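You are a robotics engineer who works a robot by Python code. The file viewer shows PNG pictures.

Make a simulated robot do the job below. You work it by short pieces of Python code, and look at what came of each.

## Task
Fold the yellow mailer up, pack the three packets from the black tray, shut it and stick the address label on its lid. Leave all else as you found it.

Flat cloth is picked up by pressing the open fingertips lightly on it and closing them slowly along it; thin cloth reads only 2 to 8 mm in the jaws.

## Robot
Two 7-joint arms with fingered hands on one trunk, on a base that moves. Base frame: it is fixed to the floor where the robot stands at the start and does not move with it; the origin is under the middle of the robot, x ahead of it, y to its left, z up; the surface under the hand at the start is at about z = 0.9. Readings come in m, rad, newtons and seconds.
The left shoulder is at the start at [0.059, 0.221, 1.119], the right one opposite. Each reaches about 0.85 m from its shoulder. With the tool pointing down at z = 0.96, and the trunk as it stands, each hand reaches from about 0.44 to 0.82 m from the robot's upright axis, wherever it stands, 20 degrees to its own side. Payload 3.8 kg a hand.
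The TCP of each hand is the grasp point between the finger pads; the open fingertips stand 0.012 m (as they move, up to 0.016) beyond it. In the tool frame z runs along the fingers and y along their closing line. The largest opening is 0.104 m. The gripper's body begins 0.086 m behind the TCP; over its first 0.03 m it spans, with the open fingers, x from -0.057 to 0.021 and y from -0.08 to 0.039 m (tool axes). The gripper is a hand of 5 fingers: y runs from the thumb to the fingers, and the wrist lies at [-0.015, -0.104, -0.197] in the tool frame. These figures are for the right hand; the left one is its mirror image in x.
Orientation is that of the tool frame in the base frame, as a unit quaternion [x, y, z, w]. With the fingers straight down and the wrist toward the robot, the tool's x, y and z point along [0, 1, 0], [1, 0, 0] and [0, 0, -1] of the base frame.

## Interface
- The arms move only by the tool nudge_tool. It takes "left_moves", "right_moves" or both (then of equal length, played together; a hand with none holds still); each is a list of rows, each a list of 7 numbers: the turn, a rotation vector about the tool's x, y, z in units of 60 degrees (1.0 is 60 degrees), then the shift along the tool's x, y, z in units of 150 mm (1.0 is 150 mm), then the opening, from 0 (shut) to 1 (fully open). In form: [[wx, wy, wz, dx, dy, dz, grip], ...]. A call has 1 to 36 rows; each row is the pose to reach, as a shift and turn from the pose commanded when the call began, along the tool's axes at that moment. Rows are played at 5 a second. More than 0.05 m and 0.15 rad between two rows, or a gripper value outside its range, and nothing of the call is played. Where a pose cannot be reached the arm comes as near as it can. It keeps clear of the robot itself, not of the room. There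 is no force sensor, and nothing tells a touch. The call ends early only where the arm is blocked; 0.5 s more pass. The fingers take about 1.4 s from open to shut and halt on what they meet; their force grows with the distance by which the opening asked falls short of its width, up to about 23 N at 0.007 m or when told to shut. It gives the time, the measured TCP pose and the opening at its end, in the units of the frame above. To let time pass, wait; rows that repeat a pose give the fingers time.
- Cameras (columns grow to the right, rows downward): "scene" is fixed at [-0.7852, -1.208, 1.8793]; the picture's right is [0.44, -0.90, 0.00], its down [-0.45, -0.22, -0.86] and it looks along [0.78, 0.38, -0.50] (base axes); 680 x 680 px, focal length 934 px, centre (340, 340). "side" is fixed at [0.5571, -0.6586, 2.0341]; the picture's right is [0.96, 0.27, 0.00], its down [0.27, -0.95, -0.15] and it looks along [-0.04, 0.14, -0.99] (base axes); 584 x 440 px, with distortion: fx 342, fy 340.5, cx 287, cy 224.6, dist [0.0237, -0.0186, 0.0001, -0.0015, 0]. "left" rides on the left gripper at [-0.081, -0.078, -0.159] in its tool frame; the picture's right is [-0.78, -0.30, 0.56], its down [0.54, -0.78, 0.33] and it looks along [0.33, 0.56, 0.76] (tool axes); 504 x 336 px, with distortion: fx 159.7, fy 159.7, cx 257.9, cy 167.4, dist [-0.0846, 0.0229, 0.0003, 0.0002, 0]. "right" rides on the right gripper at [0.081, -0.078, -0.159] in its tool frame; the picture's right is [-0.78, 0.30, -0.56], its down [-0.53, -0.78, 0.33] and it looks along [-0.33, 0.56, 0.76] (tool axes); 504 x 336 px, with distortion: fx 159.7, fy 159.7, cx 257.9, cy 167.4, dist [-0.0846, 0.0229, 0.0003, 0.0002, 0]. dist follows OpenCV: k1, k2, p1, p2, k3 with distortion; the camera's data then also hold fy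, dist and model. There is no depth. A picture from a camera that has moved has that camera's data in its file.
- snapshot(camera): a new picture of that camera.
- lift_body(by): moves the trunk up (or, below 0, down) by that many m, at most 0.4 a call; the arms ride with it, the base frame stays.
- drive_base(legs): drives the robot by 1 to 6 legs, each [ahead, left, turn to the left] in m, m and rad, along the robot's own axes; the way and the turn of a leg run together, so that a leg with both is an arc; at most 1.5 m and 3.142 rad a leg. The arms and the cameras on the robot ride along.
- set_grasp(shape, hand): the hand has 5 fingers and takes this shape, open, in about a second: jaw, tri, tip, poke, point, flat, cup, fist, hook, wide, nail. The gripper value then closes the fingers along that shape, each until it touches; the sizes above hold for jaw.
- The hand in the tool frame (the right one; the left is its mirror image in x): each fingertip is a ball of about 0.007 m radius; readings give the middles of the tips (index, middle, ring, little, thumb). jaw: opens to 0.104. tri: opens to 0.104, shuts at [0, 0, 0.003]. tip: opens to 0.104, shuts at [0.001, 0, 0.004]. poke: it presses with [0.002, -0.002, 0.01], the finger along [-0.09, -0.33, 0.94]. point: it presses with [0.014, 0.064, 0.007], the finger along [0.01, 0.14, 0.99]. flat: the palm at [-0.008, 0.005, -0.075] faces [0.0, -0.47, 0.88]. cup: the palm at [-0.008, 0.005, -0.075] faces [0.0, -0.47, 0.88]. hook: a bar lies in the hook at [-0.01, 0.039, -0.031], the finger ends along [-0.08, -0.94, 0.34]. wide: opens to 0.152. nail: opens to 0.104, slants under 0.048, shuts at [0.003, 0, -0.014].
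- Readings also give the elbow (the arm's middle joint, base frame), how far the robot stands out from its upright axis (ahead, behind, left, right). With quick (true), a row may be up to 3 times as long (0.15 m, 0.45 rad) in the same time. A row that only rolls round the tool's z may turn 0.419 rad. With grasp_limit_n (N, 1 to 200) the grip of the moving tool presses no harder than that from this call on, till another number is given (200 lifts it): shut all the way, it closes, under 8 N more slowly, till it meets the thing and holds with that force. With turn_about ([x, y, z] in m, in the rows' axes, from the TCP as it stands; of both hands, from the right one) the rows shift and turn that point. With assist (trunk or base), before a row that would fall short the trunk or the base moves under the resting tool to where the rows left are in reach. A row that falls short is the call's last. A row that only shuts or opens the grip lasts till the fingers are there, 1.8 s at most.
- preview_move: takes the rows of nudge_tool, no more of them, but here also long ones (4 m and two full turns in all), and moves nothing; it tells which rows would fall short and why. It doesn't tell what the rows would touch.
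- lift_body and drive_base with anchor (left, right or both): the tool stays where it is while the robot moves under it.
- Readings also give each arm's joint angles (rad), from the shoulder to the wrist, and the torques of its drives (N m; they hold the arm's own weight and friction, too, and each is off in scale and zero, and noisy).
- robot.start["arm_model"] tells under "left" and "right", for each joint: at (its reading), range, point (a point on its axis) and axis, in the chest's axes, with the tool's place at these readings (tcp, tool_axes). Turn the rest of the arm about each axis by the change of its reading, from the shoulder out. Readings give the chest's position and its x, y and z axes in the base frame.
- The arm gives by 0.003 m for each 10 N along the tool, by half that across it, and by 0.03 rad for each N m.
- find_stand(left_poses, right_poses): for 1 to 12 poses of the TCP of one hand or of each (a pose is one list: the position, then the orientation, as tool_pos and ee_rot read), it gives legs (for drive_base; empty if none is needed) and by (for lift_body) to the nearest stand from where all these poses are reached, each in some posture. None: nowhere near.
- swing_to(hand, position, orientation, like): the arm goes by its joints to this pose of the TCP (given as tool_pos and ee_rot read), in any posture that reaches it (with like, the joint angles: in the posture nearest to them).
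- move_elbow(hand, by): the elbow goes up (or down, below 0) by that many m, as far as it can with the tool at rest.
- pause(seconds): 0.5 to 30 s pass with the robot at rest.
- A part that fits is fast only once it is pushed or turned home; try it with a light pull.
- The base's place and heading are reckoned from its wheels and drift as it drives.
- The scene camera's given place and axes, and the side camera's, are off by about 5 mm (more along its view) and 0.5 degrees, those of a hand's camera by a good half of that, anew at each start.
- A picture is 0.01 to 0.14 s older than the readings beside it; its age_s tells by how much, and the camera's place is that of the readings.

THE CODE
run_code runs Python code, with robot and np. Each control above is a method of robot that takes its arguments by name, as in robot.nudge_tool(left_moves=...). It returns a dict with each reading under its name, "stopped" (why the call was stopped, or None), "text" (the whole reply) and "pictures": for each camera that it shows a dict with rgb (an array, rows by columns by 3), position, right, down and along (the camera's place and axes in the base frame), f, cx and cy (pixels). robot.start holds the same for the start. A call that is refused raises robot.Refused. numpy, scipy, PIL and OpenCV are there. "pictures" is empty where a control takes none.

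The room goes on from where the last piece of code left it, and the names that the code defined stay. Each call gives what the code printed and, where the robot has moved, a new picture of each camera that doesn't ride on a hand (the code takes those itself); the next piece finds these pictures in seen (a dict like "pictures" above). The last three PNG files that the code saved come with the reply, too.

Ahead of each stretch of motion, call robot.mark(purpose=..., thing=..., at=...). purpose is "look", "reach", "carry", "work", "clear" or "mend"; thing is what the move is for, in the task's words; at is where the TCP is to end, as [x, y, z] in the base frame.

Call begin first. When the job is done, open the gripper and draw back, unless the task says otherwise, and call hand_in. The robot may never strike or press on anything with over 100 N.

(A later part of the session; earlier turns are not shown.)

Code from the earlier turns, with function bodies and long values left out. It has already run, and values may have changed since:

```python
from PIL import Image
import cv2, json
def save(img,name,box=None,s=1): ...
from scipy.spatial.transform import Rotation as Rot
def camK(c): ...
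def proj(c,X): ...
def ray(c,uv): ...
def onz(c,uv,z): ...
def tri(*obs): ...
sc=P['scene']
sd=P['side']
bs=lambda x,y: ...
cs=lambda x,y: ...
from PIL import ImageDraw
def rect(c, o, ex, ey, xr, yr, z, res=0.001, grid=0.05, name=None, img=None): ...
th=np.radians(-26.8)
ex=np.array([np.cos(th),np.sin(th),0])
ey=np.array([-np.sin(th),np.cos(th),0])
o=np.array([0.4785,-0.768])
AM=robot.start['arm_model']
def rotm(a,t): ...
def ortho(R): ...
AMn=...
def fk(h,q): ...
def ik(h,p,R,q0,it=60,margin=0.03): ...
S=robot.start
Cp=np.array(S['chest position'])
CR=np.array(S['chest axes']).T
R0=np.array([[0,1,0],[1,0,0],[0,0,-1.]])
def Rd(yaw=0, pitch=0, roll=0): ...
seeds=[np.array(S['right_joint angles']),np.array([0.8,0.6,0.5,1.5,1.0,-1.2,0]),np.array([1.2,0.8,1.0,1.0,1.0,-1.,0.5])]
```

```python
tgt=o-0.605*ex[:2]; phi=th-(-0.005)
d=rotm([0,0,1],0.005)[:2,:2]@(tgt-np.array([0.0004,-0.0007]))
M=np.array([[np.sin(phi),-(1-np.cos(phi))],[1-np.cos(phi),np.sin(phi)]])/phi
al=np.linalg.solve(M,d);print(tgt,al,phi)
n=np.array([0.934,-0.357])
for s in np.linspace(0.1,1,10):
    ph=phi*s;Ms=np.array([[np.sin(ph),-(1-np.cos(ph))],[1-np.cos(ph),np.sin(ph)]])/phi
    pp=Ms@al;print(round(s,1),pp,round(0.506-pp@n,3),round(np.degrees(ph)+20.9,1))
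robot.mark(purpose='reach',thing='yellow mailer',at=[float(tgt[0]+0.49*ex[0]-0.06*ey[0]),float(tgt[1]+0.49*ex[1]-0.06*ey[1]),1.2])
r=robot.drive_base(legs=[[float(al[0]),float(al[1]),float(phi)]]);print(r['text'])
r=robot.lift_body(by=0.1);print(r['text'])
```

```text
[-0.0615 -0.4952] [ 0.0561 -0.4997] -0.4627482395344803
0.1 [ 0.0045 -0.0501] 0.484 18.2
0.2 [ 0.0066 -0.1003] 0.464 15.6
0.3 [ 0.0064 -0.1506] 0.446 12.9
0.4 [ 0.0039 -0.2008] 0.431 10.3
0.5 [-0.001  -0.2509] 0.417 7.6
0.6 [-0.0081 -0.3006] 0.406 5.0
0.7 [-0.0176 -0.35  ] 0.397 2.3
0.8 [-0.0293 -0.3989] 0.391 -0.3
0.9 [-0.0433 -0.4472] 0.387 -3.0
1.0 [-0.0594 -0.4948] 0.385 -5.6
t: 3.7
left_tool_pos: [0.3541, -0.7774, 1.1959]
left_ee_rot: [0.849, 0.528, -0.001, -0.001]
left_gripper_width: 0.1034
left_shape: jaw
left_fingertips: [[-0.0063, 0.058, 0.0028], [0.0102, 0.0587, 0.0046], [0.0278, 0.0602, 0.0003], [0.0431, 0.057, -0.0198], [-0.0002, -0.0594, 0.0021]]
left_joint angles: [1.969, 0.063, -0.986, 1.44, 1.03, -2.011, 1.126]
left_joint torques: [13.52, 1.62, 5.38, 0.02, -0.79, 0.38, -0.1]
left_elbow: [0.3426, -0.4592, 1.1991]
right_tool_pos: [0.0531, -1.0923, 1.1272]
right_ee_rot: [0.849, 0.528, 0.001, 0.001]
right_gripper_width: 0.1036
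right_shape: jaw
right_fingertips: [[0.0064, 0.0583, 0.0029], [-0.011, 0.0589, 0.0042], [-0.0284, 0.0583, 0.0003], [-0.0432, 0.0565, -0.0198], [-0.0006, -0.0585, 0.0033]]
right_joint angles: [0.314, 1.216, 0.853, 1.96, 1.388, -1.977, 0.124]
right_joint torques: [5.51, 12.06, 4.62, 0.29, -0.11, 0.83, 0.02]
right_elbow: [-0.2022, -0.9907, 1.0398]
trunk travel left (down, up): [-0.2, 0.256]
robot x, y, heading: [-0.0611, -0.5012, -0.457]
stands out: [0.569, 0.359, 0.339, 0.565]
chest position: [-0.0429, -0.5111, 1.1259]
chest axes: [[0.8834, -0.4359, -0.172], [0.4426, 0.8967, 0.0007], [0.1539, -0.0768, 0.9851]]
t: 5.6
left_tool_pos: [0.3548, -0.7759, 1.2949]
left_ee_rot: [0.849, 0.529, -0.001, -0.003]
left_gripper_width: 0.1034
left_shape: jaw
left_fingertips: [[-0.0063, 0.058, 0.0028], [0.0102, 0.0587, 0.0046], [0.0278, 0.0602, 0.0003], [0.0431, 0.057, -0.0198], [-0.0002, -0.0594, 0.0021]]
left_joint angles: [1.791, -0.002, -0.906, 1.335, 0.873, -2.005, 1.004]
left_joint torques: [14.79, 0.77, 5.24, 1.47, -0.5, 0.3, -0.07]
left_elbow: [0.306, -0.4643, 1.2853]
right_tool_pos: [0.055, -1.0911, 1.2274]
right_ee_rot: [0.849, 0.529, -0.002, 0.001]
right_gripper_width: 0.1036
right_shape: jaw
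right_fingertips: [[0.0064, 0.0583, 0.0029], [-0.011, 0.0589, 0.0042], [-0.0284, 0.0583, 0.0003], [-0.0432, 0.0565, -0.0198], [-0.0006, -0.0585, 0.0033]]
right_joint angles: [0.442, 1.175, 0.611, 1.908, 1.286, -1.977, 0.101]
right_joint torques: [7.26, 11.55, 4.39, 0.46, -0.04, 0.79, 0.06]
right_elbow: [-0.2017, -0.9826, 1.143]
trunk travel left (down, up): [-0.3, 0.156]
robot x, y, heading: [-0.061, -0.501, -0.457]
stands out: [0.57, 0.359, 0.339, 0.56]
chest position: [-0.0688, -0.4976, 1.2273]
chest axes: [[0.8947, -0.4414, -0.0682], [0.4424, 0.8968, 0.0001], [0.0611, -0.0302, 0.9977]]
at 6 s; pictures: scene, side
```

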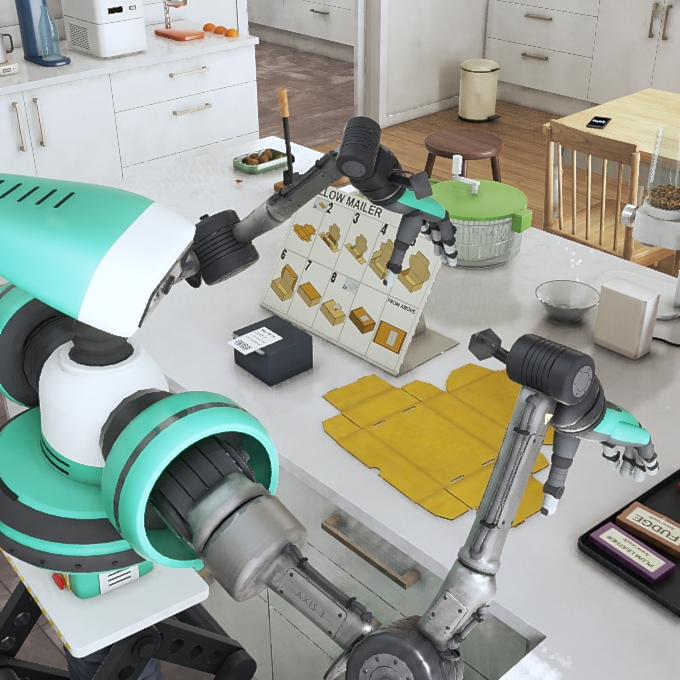

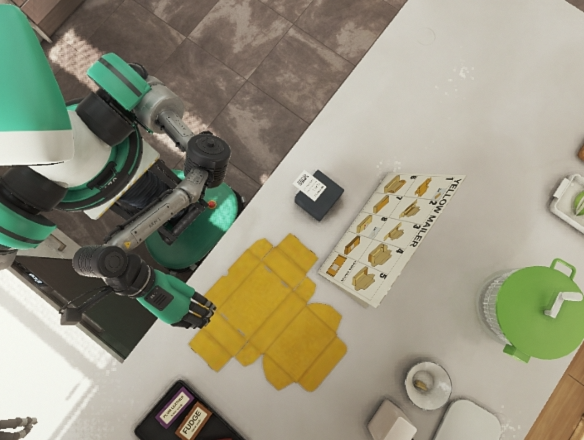

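```python
def snap(c):
    return robot.snapshot(camera=c)['pictures'][c]
last=r
L1=snap('left');R1=snap('right');sc1=seen['scene'];sd1=seen['side']
save(L1['rgb'],'a.png',None,2.5);save(R1['rgb'],'b.png',None,2.5)
save(sc1['rgb'],'c.png',(250,150,480,390),4.5)
```

```text
at 6 s; pictures: a.png, b.png, c.png
```

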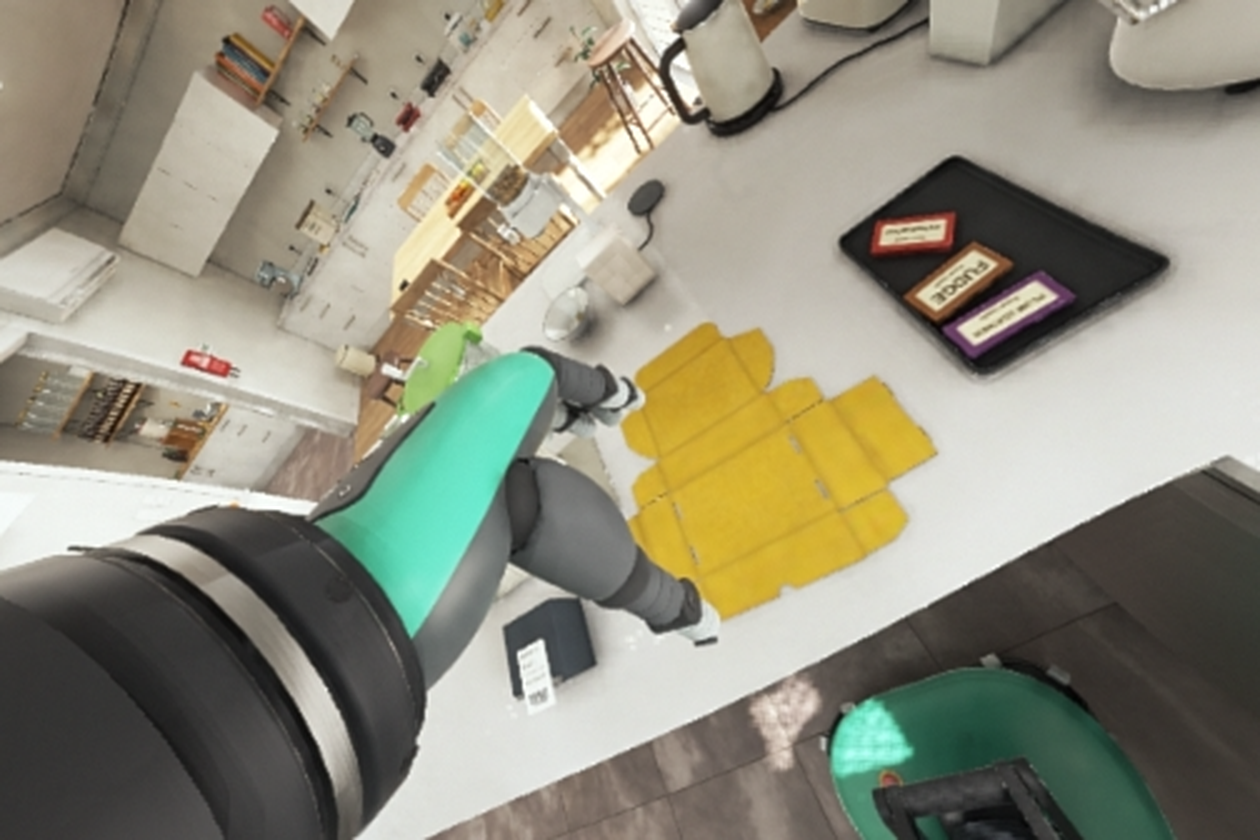

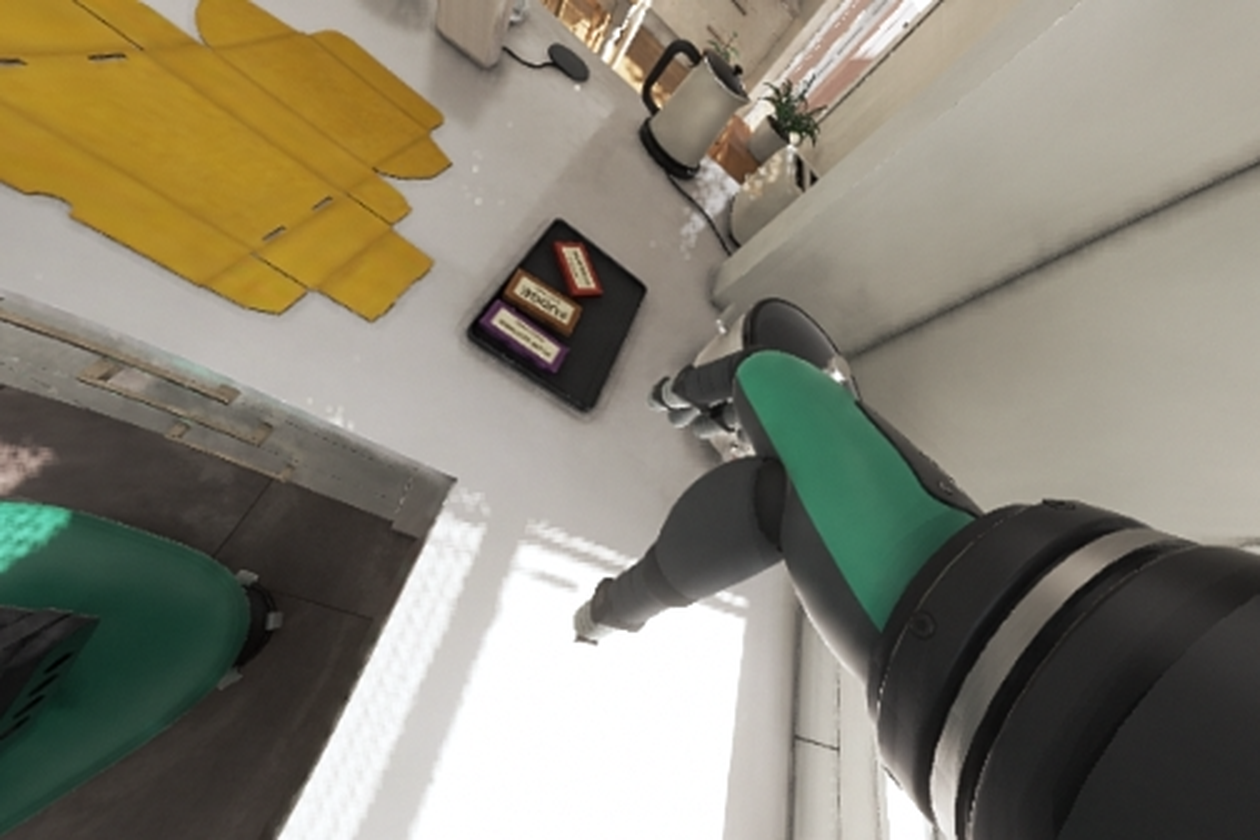

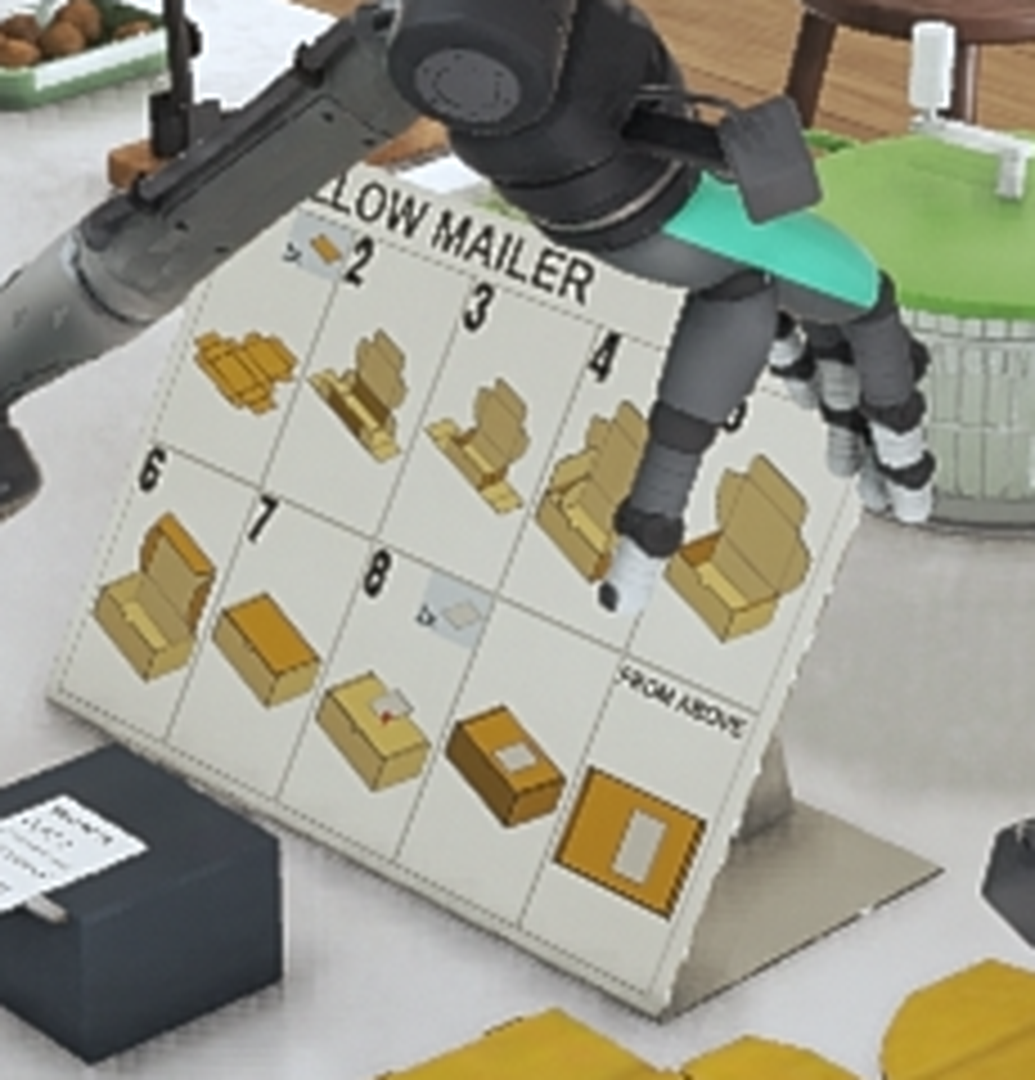

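```python
src=np.float32([[265+207/5-.5,170+38/5-.5],[265+940/5-.5,170+312/5-.5],[265+662/5-.5,170+1030/5-.5],[250+47/4.5-.5,150+695/4.5-.5]])
Wd,Hd=1400,980
Hm=cv2.getPerspectiveTransform(src,np.float32([[0,0],[Wd,0],[Wd,Hd],[0,Hd]]))
im=sc1['rgb'].copy(); im[150:300,300:480]=sc['rgb'][150:300,300:480]
Image.fromarray(cv2.warpPerspective(im,Hm,(Wd,Hd),flags=cv2.INTER_CUBIC)).save('a.png')
rect(L1,o,ex,ey,(-0.25,0.4),(-0.65,0.3),0.897,0.0007,0.05,'b.png')
rect(R1,o,ex,ey,(-0.25,0.4),(-0.65,0.3),0.897,0.0007,0.05,'c.png')
```

```text
at 6 s; pictures: a.png, b.png, c.png
```

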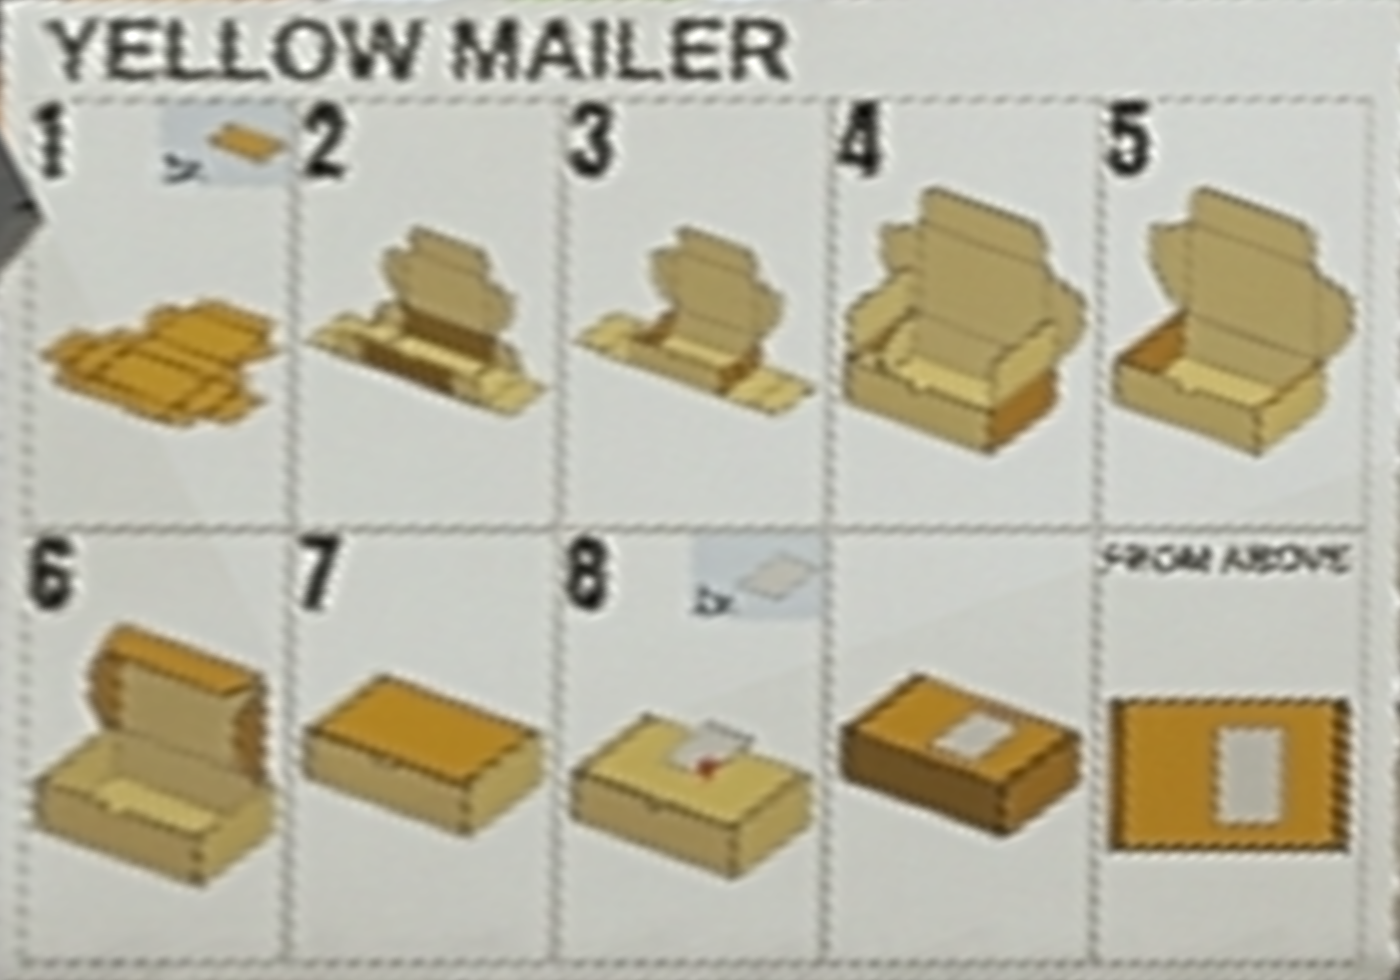

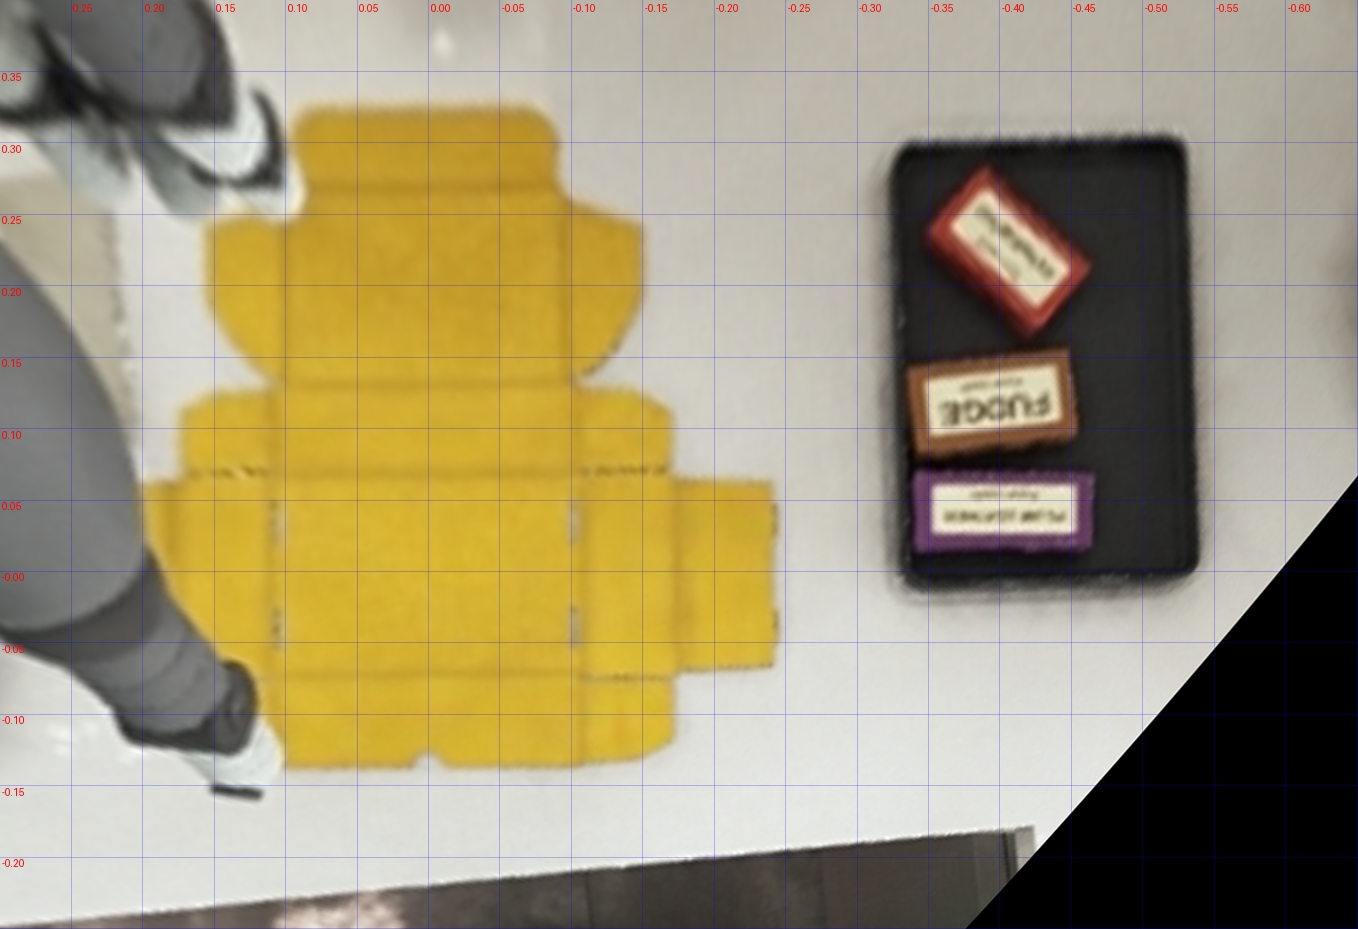

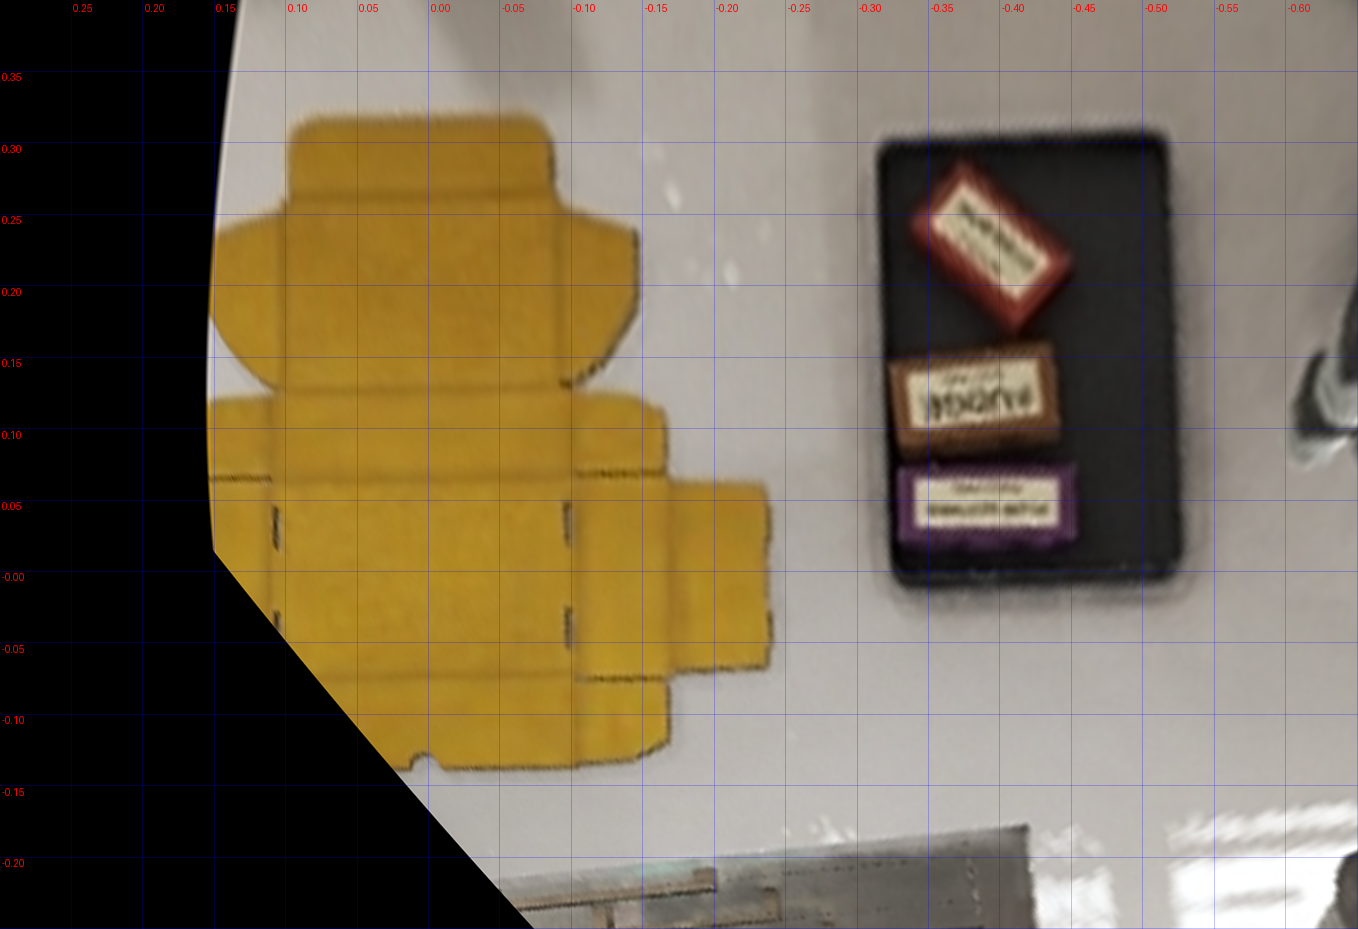

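```python
ZT=0.896
FO=np.r_[o,ZT]-0.003*ex+0.003*ey; FR=rotm([0,0,1],th+np.radians(0.3))
toW=lambda p:FO+np.asarray(p,float)@FR.T
toF=lambda p:(np.asarray(p,float)-FO)@FR
def camF(c):
    c=dict(c);c['position']=toF(c['position'])
    for k in('right','down','along'):c[k]=np.asarray(c[k])@FR
    return c
def meas(h,r=None):
    r=r or last
    return toF(r[h+'_tool_pos']),FR.T@Rot.from_quat(r[h+'_ee_rot']).as_matrix()
def tips(h,r=None):
    r=r or last;p,R=meas(h,r);return p+np.array(r[h+'_fingertips'])@R.T
def ypr(R):
    e=Rot.from_matrix(R@R0.T).as_euler('ZXY',degrees=True);return np.array([e[0],-e[2],e[1]])
cmd={};grip={'left':1.0,'right':1.0}
def sync(h=None):
    for k in([h] if h else['left','right']):cmd[k]=meas(k)
sync()
def mark(purpose,thing,p):
    robot.mark(purpose=purpose,thing=thing,at=[float(x) for x in toW(p)])
def show(hs=('left','right')):
    for h in hs:
        p,R=meas(h);print(h,'p',p,'ypr',ypr(R).round(1),'w',last[h+'_gripper_width'],'err',((p-cmd[h][0])*1000).round(1),np.degrees(Rot.from_matrix(R@cmd[h][1].T).as_rotvec()).round(2))
        t=tips(h);print('   index',t[0],'thumb',t[4],'q',np.round(last[h+'_joint angles'],2),'tau',last[h+'_joint torques'])
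    print('t',last['t'],'stopped',last['stopped'])
def rows_of(h,seq):
    p0,Rr=cmd[h];out=[]
    for p,R,g in seq:
        out.append([float(x) for x in np.r_[Rot.from_matrix(Rr.T@R).as_rotvec()/np.radians(60),Rr.T@(np.asarray(p)-p0)/0.15,np.clip(g,0,1)]])
    return out
def line(a,b,v=0.04,w=0.13,n=None,ease=False):
    # a,b=(p,R,g); rows from a (excluded) to b
    pa,Ra,ga=a;pb,Rb,gb=b;pa=np.asarray(pa,float);pb=np.asarray(pb,float)
    rv=Rot.from_matrix(Ra.T@Rb).as_rotvec()
    n=n or max(1,int(np.ceil(max(np.linalg.norm(pb-pa)/v,np.linalg.norm(rv)/w)-1e-6)))
    return[(pa+(pb-pa)*s,Ra@Rot.from_rotvec(rv*s).as_matrix(),ga+(gb-ga)*s) for s in np.arange(1,n+1)/n]
def cur(h):return(cmd[h][0],cmd[h][1],grip[h])
def flow(start,wps,v=0.04,w=0.13,n=None,sm=0.12):
    # smooth path through (near) waypoints, ends exactly on the last one, slows at both ends
    pts=[start]+list(wps);dense=[start]
    for a,b in zip(pts[:-1],pts[1:]):
        c=max(np.linalg.norm(np.asarray(b[0])-a[0])/v,Rot.from_matrix(a[1].T@b[1]).magnitude()/w,abs(b[2]-a[2])/0.2,0.1)
        dense+=line(a,b,n=max(1,int(round(c*10))))
    N=len(dense);k=int(min(10,N*sm))
    Pp=np.array([d[0] for d in dense]);G=np.array([d[2] for d in dense]);Q=Rot.from_matrix([d[1] for d in dense]).as_quat()
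    for i in range(1,N):
        if Q[i]@Q[i-1]<0:Q[i]*=-1
    A=np.c_[Pp,Q,G]
    if k>0:
        A=np.r_[np.repeat(A[:1],2*k,0),A,np.repeat(A[-1:],2*k,0)]
        A=np.stack([np.convolve(A[:,j],np.ones(2*k+1)/(2*k+1),'valid') for j in range(8)],1)
    n=n or int(np.ceil((len(A)-1)/10))
    out=[]
    for s in np.arange(1,n+1)/n*(len(A)-1):
        i=min(int(s),len(A)-2);a=A[i]+(A[i+1]-A[i])*(s-i)
        out.append((a[:3],Rot.from_quat(a[3:7]).as_matrix(),a[7]))
    return out
def pad(L,Rr):
    n=max(len(L or[]),len(Rr or[]))
    f=lambda s:(s+[s[-1]]*(n-len(s))) if s else s
    return f(L),f(Rr)
def play(L=None,R=None,**kw):
    global last
    L,R=pad(L,R);n=len(L or R);k=int(np.ceil(n/36));m=int(np.ceil(n/k))
    for i in range(0,n,m):
        a={}
        if L:a['left_moves']=rows_of('left',L[i:i+m])
        if R:a['right_moves']=rows_of('right',R[i:i+m])
        last=robot.nudge_tool(**a,**kw)
        for h,s in(('left',L),('right',R)):
            if s:e=s[i:i+m][-1];cmd[h]=(np.array(e[0],float),e[1]);grip[h]=float(np.clip(e[2],0,1))
        if last['stopped']:
            print('STOPPED',last['stopped'],last['text'][:600]);break
    return last
def prev(L=None,R=None):
    L,R=pad(L,R);n=len(L or R);idx=np.unique(np.linspace(0,n-1,min(n,36)).round().astype(int));a={}
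    if L:a['left_moves']=rows_of('left',[L[i] for i in idx])
    if R:a['right_moves']=rows_of('right',[R[i] for i in idx])
    t=robot.preview_move(**a)['text'];print(t[:t.find('\nt:')] if '\nt:' in t else t[:900])
mark('reach','yellow mailer',[-0.13,-0.055,0.03])
last=robot.set_grasp(shape='nail',hand='right');print(last['text'])
R2=snap('right');save(R2['rgb'],'a.png',(200,100,380,290),6)
```

```text
t: 6.5
left_tool_pos: [0.3539, -0.7751, 1.2963]
left_ee_rot: [0.849, 0.529, -0.001, -0.003]
left_gripper_width: 0.1034
left_shape: jaw
left_fingertips: [[-0.0063, 0.058, 0.0028], [0.0102, 0.0587, 0.0046], [0.0278, 0.0602, 0.0003], [0.0431, 0.057, -0.0198], [-0.0002, -0.0594, 0.0021]]
left_joint angles: [1.792, 0.0, -0.904, 1.337, 0.873, -2.007, 1.004]
left_joint torques: [15.07, 1.12, 5.82, 0.95, -0.64, 0.38, -0.09]
left_elbow: [0.306, -0.4643, 1.2853]
right_tool_pos: [0.0536, -1.092, 1.2276]
right_ee_rot: [0.849, 0.529, -0.001, 0.001]
right_gripper_width: 0.0978
right_shape: nail
right_fingertips: [[0.0002, 0.0583, 0.0023], [-0.0082, -0.0029, -0.0419], [-0.0245, -0.0069, -0.0504], [-0.0364, -0.0089, -0.056], [-0.0006, -0.0585, 0.0033]]
right_joint angles: [0.442, 1.176, 0.611, 1.908, 1.288, -1.977, 0.101]
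right_joint torques: [7.13, 11.64, 4.4, 0.67, -0.08, 0.83, 0.02]
right_elbow: [-0.2017, -0.9826, 1.143]
trunk travel left (down, up): [-0.3, 0.156]
robot x, y, heading: [-0.061, -0.501, -0.457]
stands out: [0.569, 0.359, 0.339, 0.561]
chest position: [-0.0693, -0.4974, 1.2273]
chest axes: [[0.8947, -0.4414, -0.0677], [0.4425, 0.8968, 0.0001], [0.0606, -0.0301, 0.9977]]
at 6 s; pictures: scene, side, a.png
```

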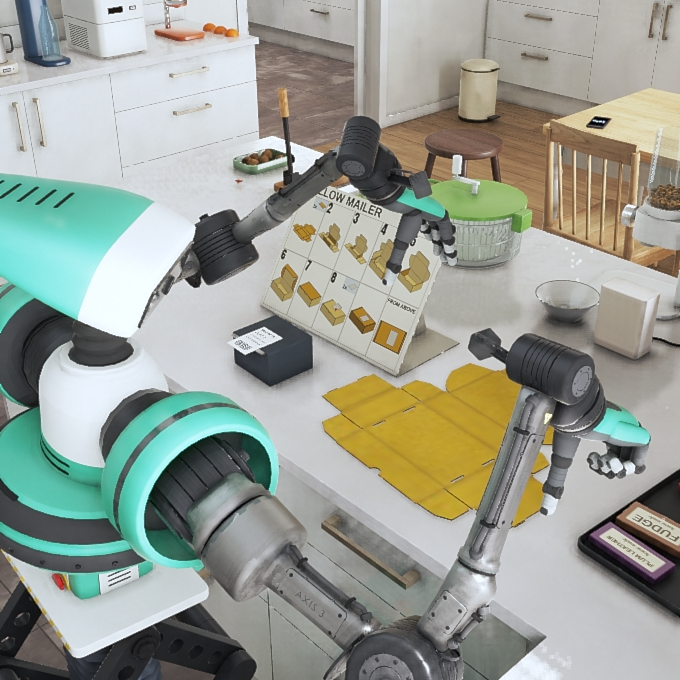

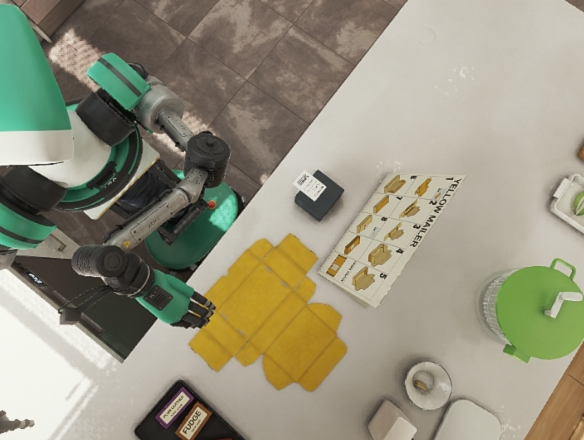

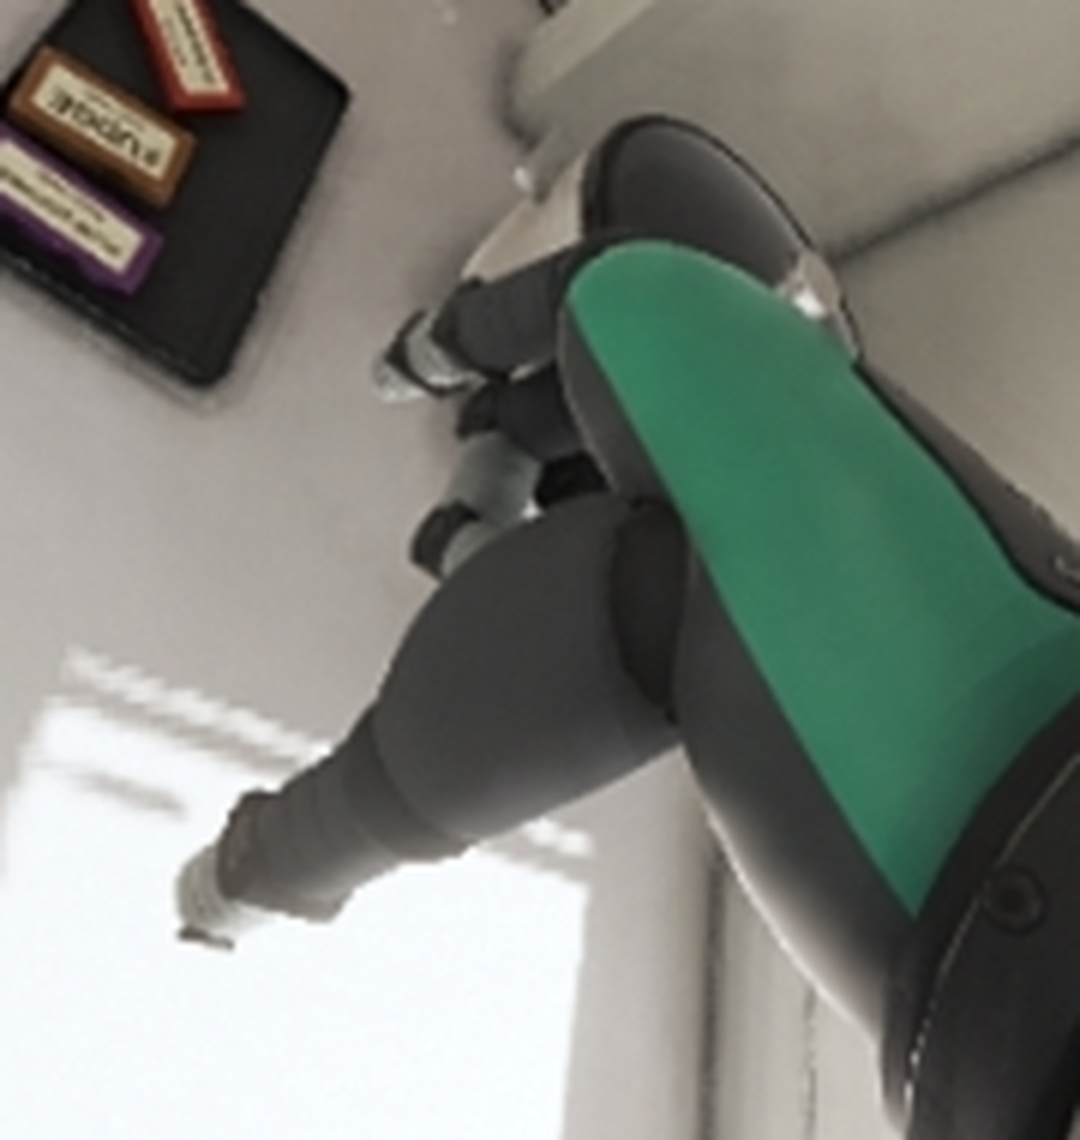

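```python
def hand_spheres(h,p,R,tp=None):
    m=np.array([1,1,1.]) if h=='right' else np.array([-1,1,1.])
    S_=[((-0.015,-0.104,-0.197),0.045),((-0.015,-0.075,-0.158),0.04),((-0.015,-0.05,-0.128),0.035),((0.081,-0.082,-0.167),0.027),((0.045,-0.082,-0.165),0.014),
        ((0.002,-0.015,-0.108),0.022),((-0.035,-0.015,-0.108),0.022),((0.006,0.025,-0.083),0.016),((-0.018,0.028,-0.083),0.016),((-0.042,0.02,-0.085),0.016),((0.002,-0.04,-0.085),0.022)]
    C=[np.array(c)*m for c,r in S_];rr=[r for c,r in S_]
    if tp is not None:
        tp=np.array(tp)
        roots=np.array([(0.008,0.03,-0.08),(-0.011,0.03,-0.08),(-0.028,0.027,-0.08),(-0.045,0.02,-0.08),(0.002,-0.04,-0.085)])*m
        for i,(a,b) in enumerate(zip(roots,tp)):
            L_=[0.092,0.095,0.09,0.075,0.092][i];d=np.linalg.norm(b-a);u=(b-a)/d
            nrm=np.array([0,u[2],-u[1]])*(1 if i<4 else -1);bul=0.42*np.sqrt(max(L_**2-d*d,0))*1.15
            for s in np.linspace(0.2,1,6):
                C.append(a+(b-a)*s+nrm*bul*np.sin(np.pi*s));rr.append((0.0105-0.0035*s) if i<4 else(0.019-0.012*s))
    return p+np.array(C)@R.T,np.array(rr)
def chestF(r=None):
    r=r or last;return toF(r['chest position']),FR.T@ortho(np.array(r['chest axes']).T)
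def track(h,seq,q=None):
    cp,cr=chestF();q=np.array(last[h+'_joint angles']) if q is None else q;out=[]
    for p,R,g in seq:
        q,e=ik(h,cr.T@(p-cp),cr.T@R,q,margin=0.0);out.append((q,e,cp+fk(h,q)[2]@cr.T))
    return out
def gap(pl,Rl,pr,Rr,tl=None,tr=None):
    a,ra=hand_spheres('left',np.array(pl),Rl,last['left_fingertips'] if tl is None else tl);b,rb=hand_spheres('right',np.array(pr),Rr,last['right_fingertips'] if tr is None else tr)
    D=np.linalg.norm(a[:,None]-b[None],axis=2)-ra[:,None]-rb[None];i=np.unravel_index(D.argmin(),D.shape);return round(float(D.min()),4),tuple(int(x) for x in i)
def overlay(c,name,box=None,s=2,pts=None,lines=None,hands=()):
    cf=camF(c);im=Image.fromarray(c['rgb']);box=box or(0,0,im.width,im.height)
    im=im.crop(box);im=im.resize((int(im.width*s),int(im.height*s)),Image.LANCZOS);d=ImageDraw.Draw(im,'RGBA')
    T=lambda X:(proj(cf,X)+0.5-np.array(box[:2]))*s
    for h in hands:
        C,rr=hand_spheres(h,*meas(h),last[h+'_fingertips'])
        for X,r_ in zip(C,rr):
            u=T(X);k=cf['f']*r_/max((X-cf['position'])@cf['along'],0.01)*s
            if u[0]>-1000:d.ellipse([u[0]-k,u[1]-k,u[0]+k,u[1]+k],outline=(255,0,0,160))
    for X in(pts if pts is not None else[]):
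        u=T(np.array(X));d.ellipse([u[0]-2,u[1]-2,u[0]+2,u[1]+2],fill=(255,0,0,255))
    for pl in(lines or[]):
        pl=np.array(pl,float);dn=np.concatenate([np.linspace(a,b,8) for a,b in zip(pl[:-1],pl[1:])]);u=T(dn)
        if u.min()>-3000:d.line([tuple(x) for x in u],fill=(0,60,255,170),width=1)
    im.save(name);return im
sync();show()
overlay(seen['scene'],'a.png',(280,90,680,560),2.5,hands=('left','right'))
Lh=(np.array([0.015,0.06,0.045]),Rd(-75),0.5);Rh=(np.array([-0.118,-0.06,0.045]),Rd(0),0.42)
Ls=flow(cur('left'),[(np.array([-0.03,0.05,0.2]),Rd(-50),0.7),Lh]);Rs=flow(cur('right'),[(np.array([-0.14,-0.14,0.13]),Rd(0),0.6),Rh],n=len(Ls))
print(len(Ls));prev(Ls,Rs)
print([gap(a[0],a[1],b[0],b[1]) for a,b in zip(Ls,Rs)])
for h,s in(('left',Ls),('right',Rs)):
    t=track(h,s);print(h,max(x[1] for x in t),t[-1][0],t[-1][2][3])
```

```text
left p [-0.1054 -0.065   0.4003] ypr [ 0.4 -0.4  0.1] w 0.1034 err [0. 0. 0.] [0. 0. 0.]
   index [-0.0473 -0.0709  0.3971] thumb [-0.1648 -0.0655  0.3986] q [ 1.79  0.   -0.9   1.34  0.87 -2.01  1.  ] tau [15.07, 1.12, 5.82, 0.95, -0.64, 0.38, -0.09]
right p [-0.2327 -0.4826  0.3316] ypr [ 0.4  0.  -0.2] w 0.0978 err [0. 0. 0.] [0. 0. 0.]
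   index [-0.1744 -0.482   0.3293] thumb [-0.2912 -0.4835  0.3283] q [ 0.44  1.18  0.61  1.91  1.29 -1.98  0.1 ] tau [7.13, 11.64, 4.4, 0.67, -0.08, 0.83, 0.02]
t 6.5 stopped None
13
every row is in reach
left fingertips at the last pose, as now bent (base frame): [[0.502, -0.775, 0.938], [0.518, -0.779, 0.938], [0.535, -0.784, 0.942], [0.55, -0.784, 0.961], [0.531, -0.661, 0.939]]
right fingertips at the last pose, as now bent (base frame): [[0.397, -0.791, 0.94], [0.338, -0.771, 0.989], [0.327, -0.784, 0.997], [0.322, -0.793, 1.004], [0.292, -0.738, 0.94]]
[(0.2345, (3, 3)), (0.2194, (3, 3)), (0.2053, (3, 3)), (0.1928, (3, 3)), (0.1817, (3, 3)), (0.1719, (3, 3)), (0.1632, (3, 3)), (0.1508, (3, 3)), (0.1328, (3, 3)), (0.1172, (3, 3)), (0.1078, (3, 3)), (0.0902, (14, 14)), (0.0836, (14, 14))]
left 6.821603214418746e-05 [ 1.1727  0.2907 -0.8617  0.933   1.3811 -1.2948 -0.9203] [-0.3052  0.2795  0.2175]
right 0.00014243885583565695 [ 0.7723  0.4988 -0.9162  1.998   0.3435 -1.6242  0.9883] [-0.3798 -0.3443  0.1366]
at 9 s; pictures: scene, side, a.png
```

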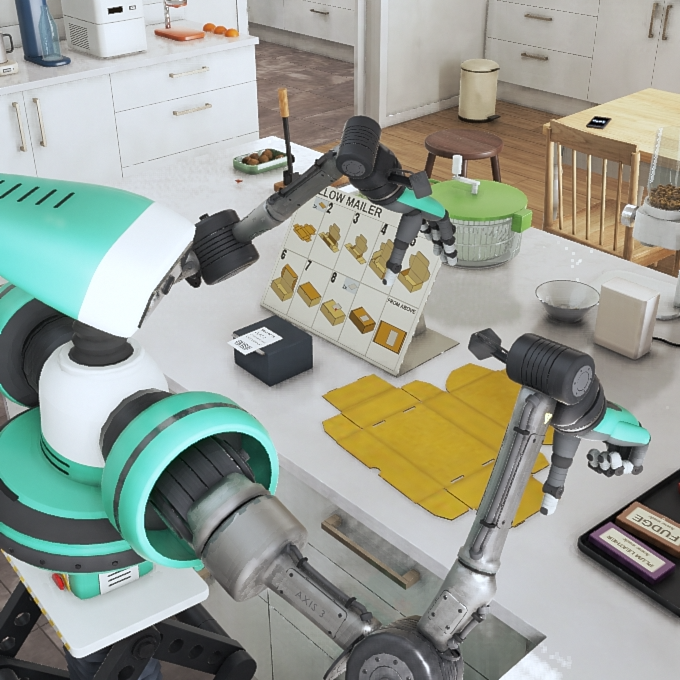

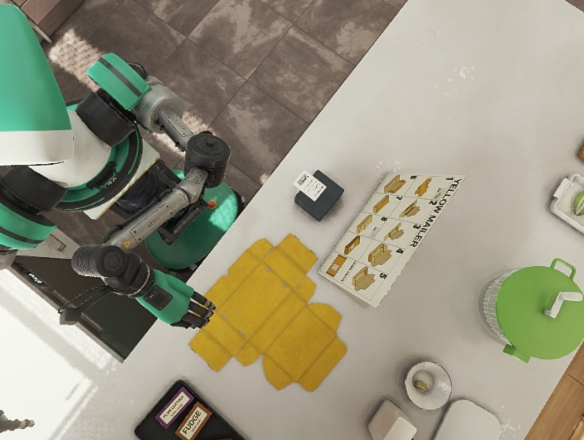

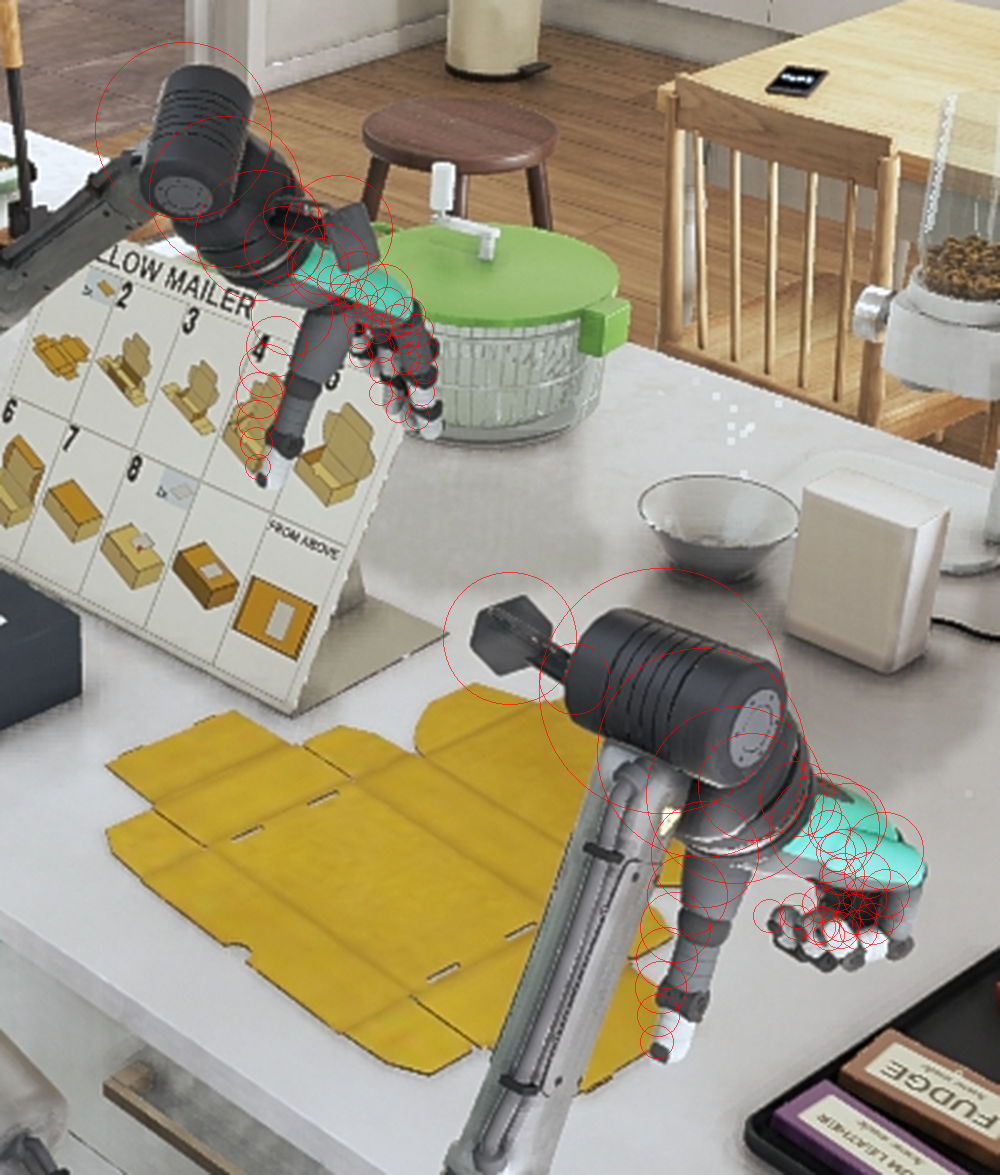

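```python
mark('reach','yellow mailer',Rh[0])
play(Ls,Rs);show();print(last['right_fingertips'],last['left_fingertips'])
L3=snap('left');R3=snap('right')
save(L3['rgb'],'a.png',None,2.5);save(R3['rgb'],'b.png',None,2.5)
save(R3['rgb'],'c.png',(200,130,320,240),9)
```

```text
left p [0.0163 0.0594 0.0452] ypr [-74.8  -0.    0.2] w 0.0526 err [ 1.3 -0.6  0.2] [ 0.08 -0.21  0.25]
   index [0.0188 0.0259 0.0412] thumb [0.0075 0.0919 0.0434] q [ 1.22  0.32 -0.98  0.92  1.48 -1.24 -0.92] tau [17.89, 0.22, 4.97, 4.44, 0.56, 0.47, 0.03]
right p [-0.1157 -0.0583  0.0474] ypr [-0.2 -0.2  0.3] w 0.0441 err [2.3 1.7 2.4] [ 0.28  0.23 -0.16]
   index [-0.0865 -0.0579  0.0615] thumb [-0.1454 -0.0567  0.0618] q [ 0.82  0.52 -0.96  1.99  0.38 -1.61  1.03] tau [12.83, -0.64, 6.16, 3.74, -0.63, 0.38, 0.03]
t 12.6 stopped None
[[0.0005, 0.0292, -0.0142], [-0.0088, -0.0037, -0.0482], [-0.0259, -0.0071, -0.0547], [-0.036, -0.0084, -0.062], [0.0016, -0.0297, -0.0143]] [[-0.0065, 0.033, 0.004], [0.0109, 0.0332, 0.0046], [0.0265, 0.0343, -0.0006], [0.0418, 0.0358, -0.0122], [0.0, -0.0337, 0.0018]]
at 13 s; pictures: scene, side, a.png, b.png, c.png
```

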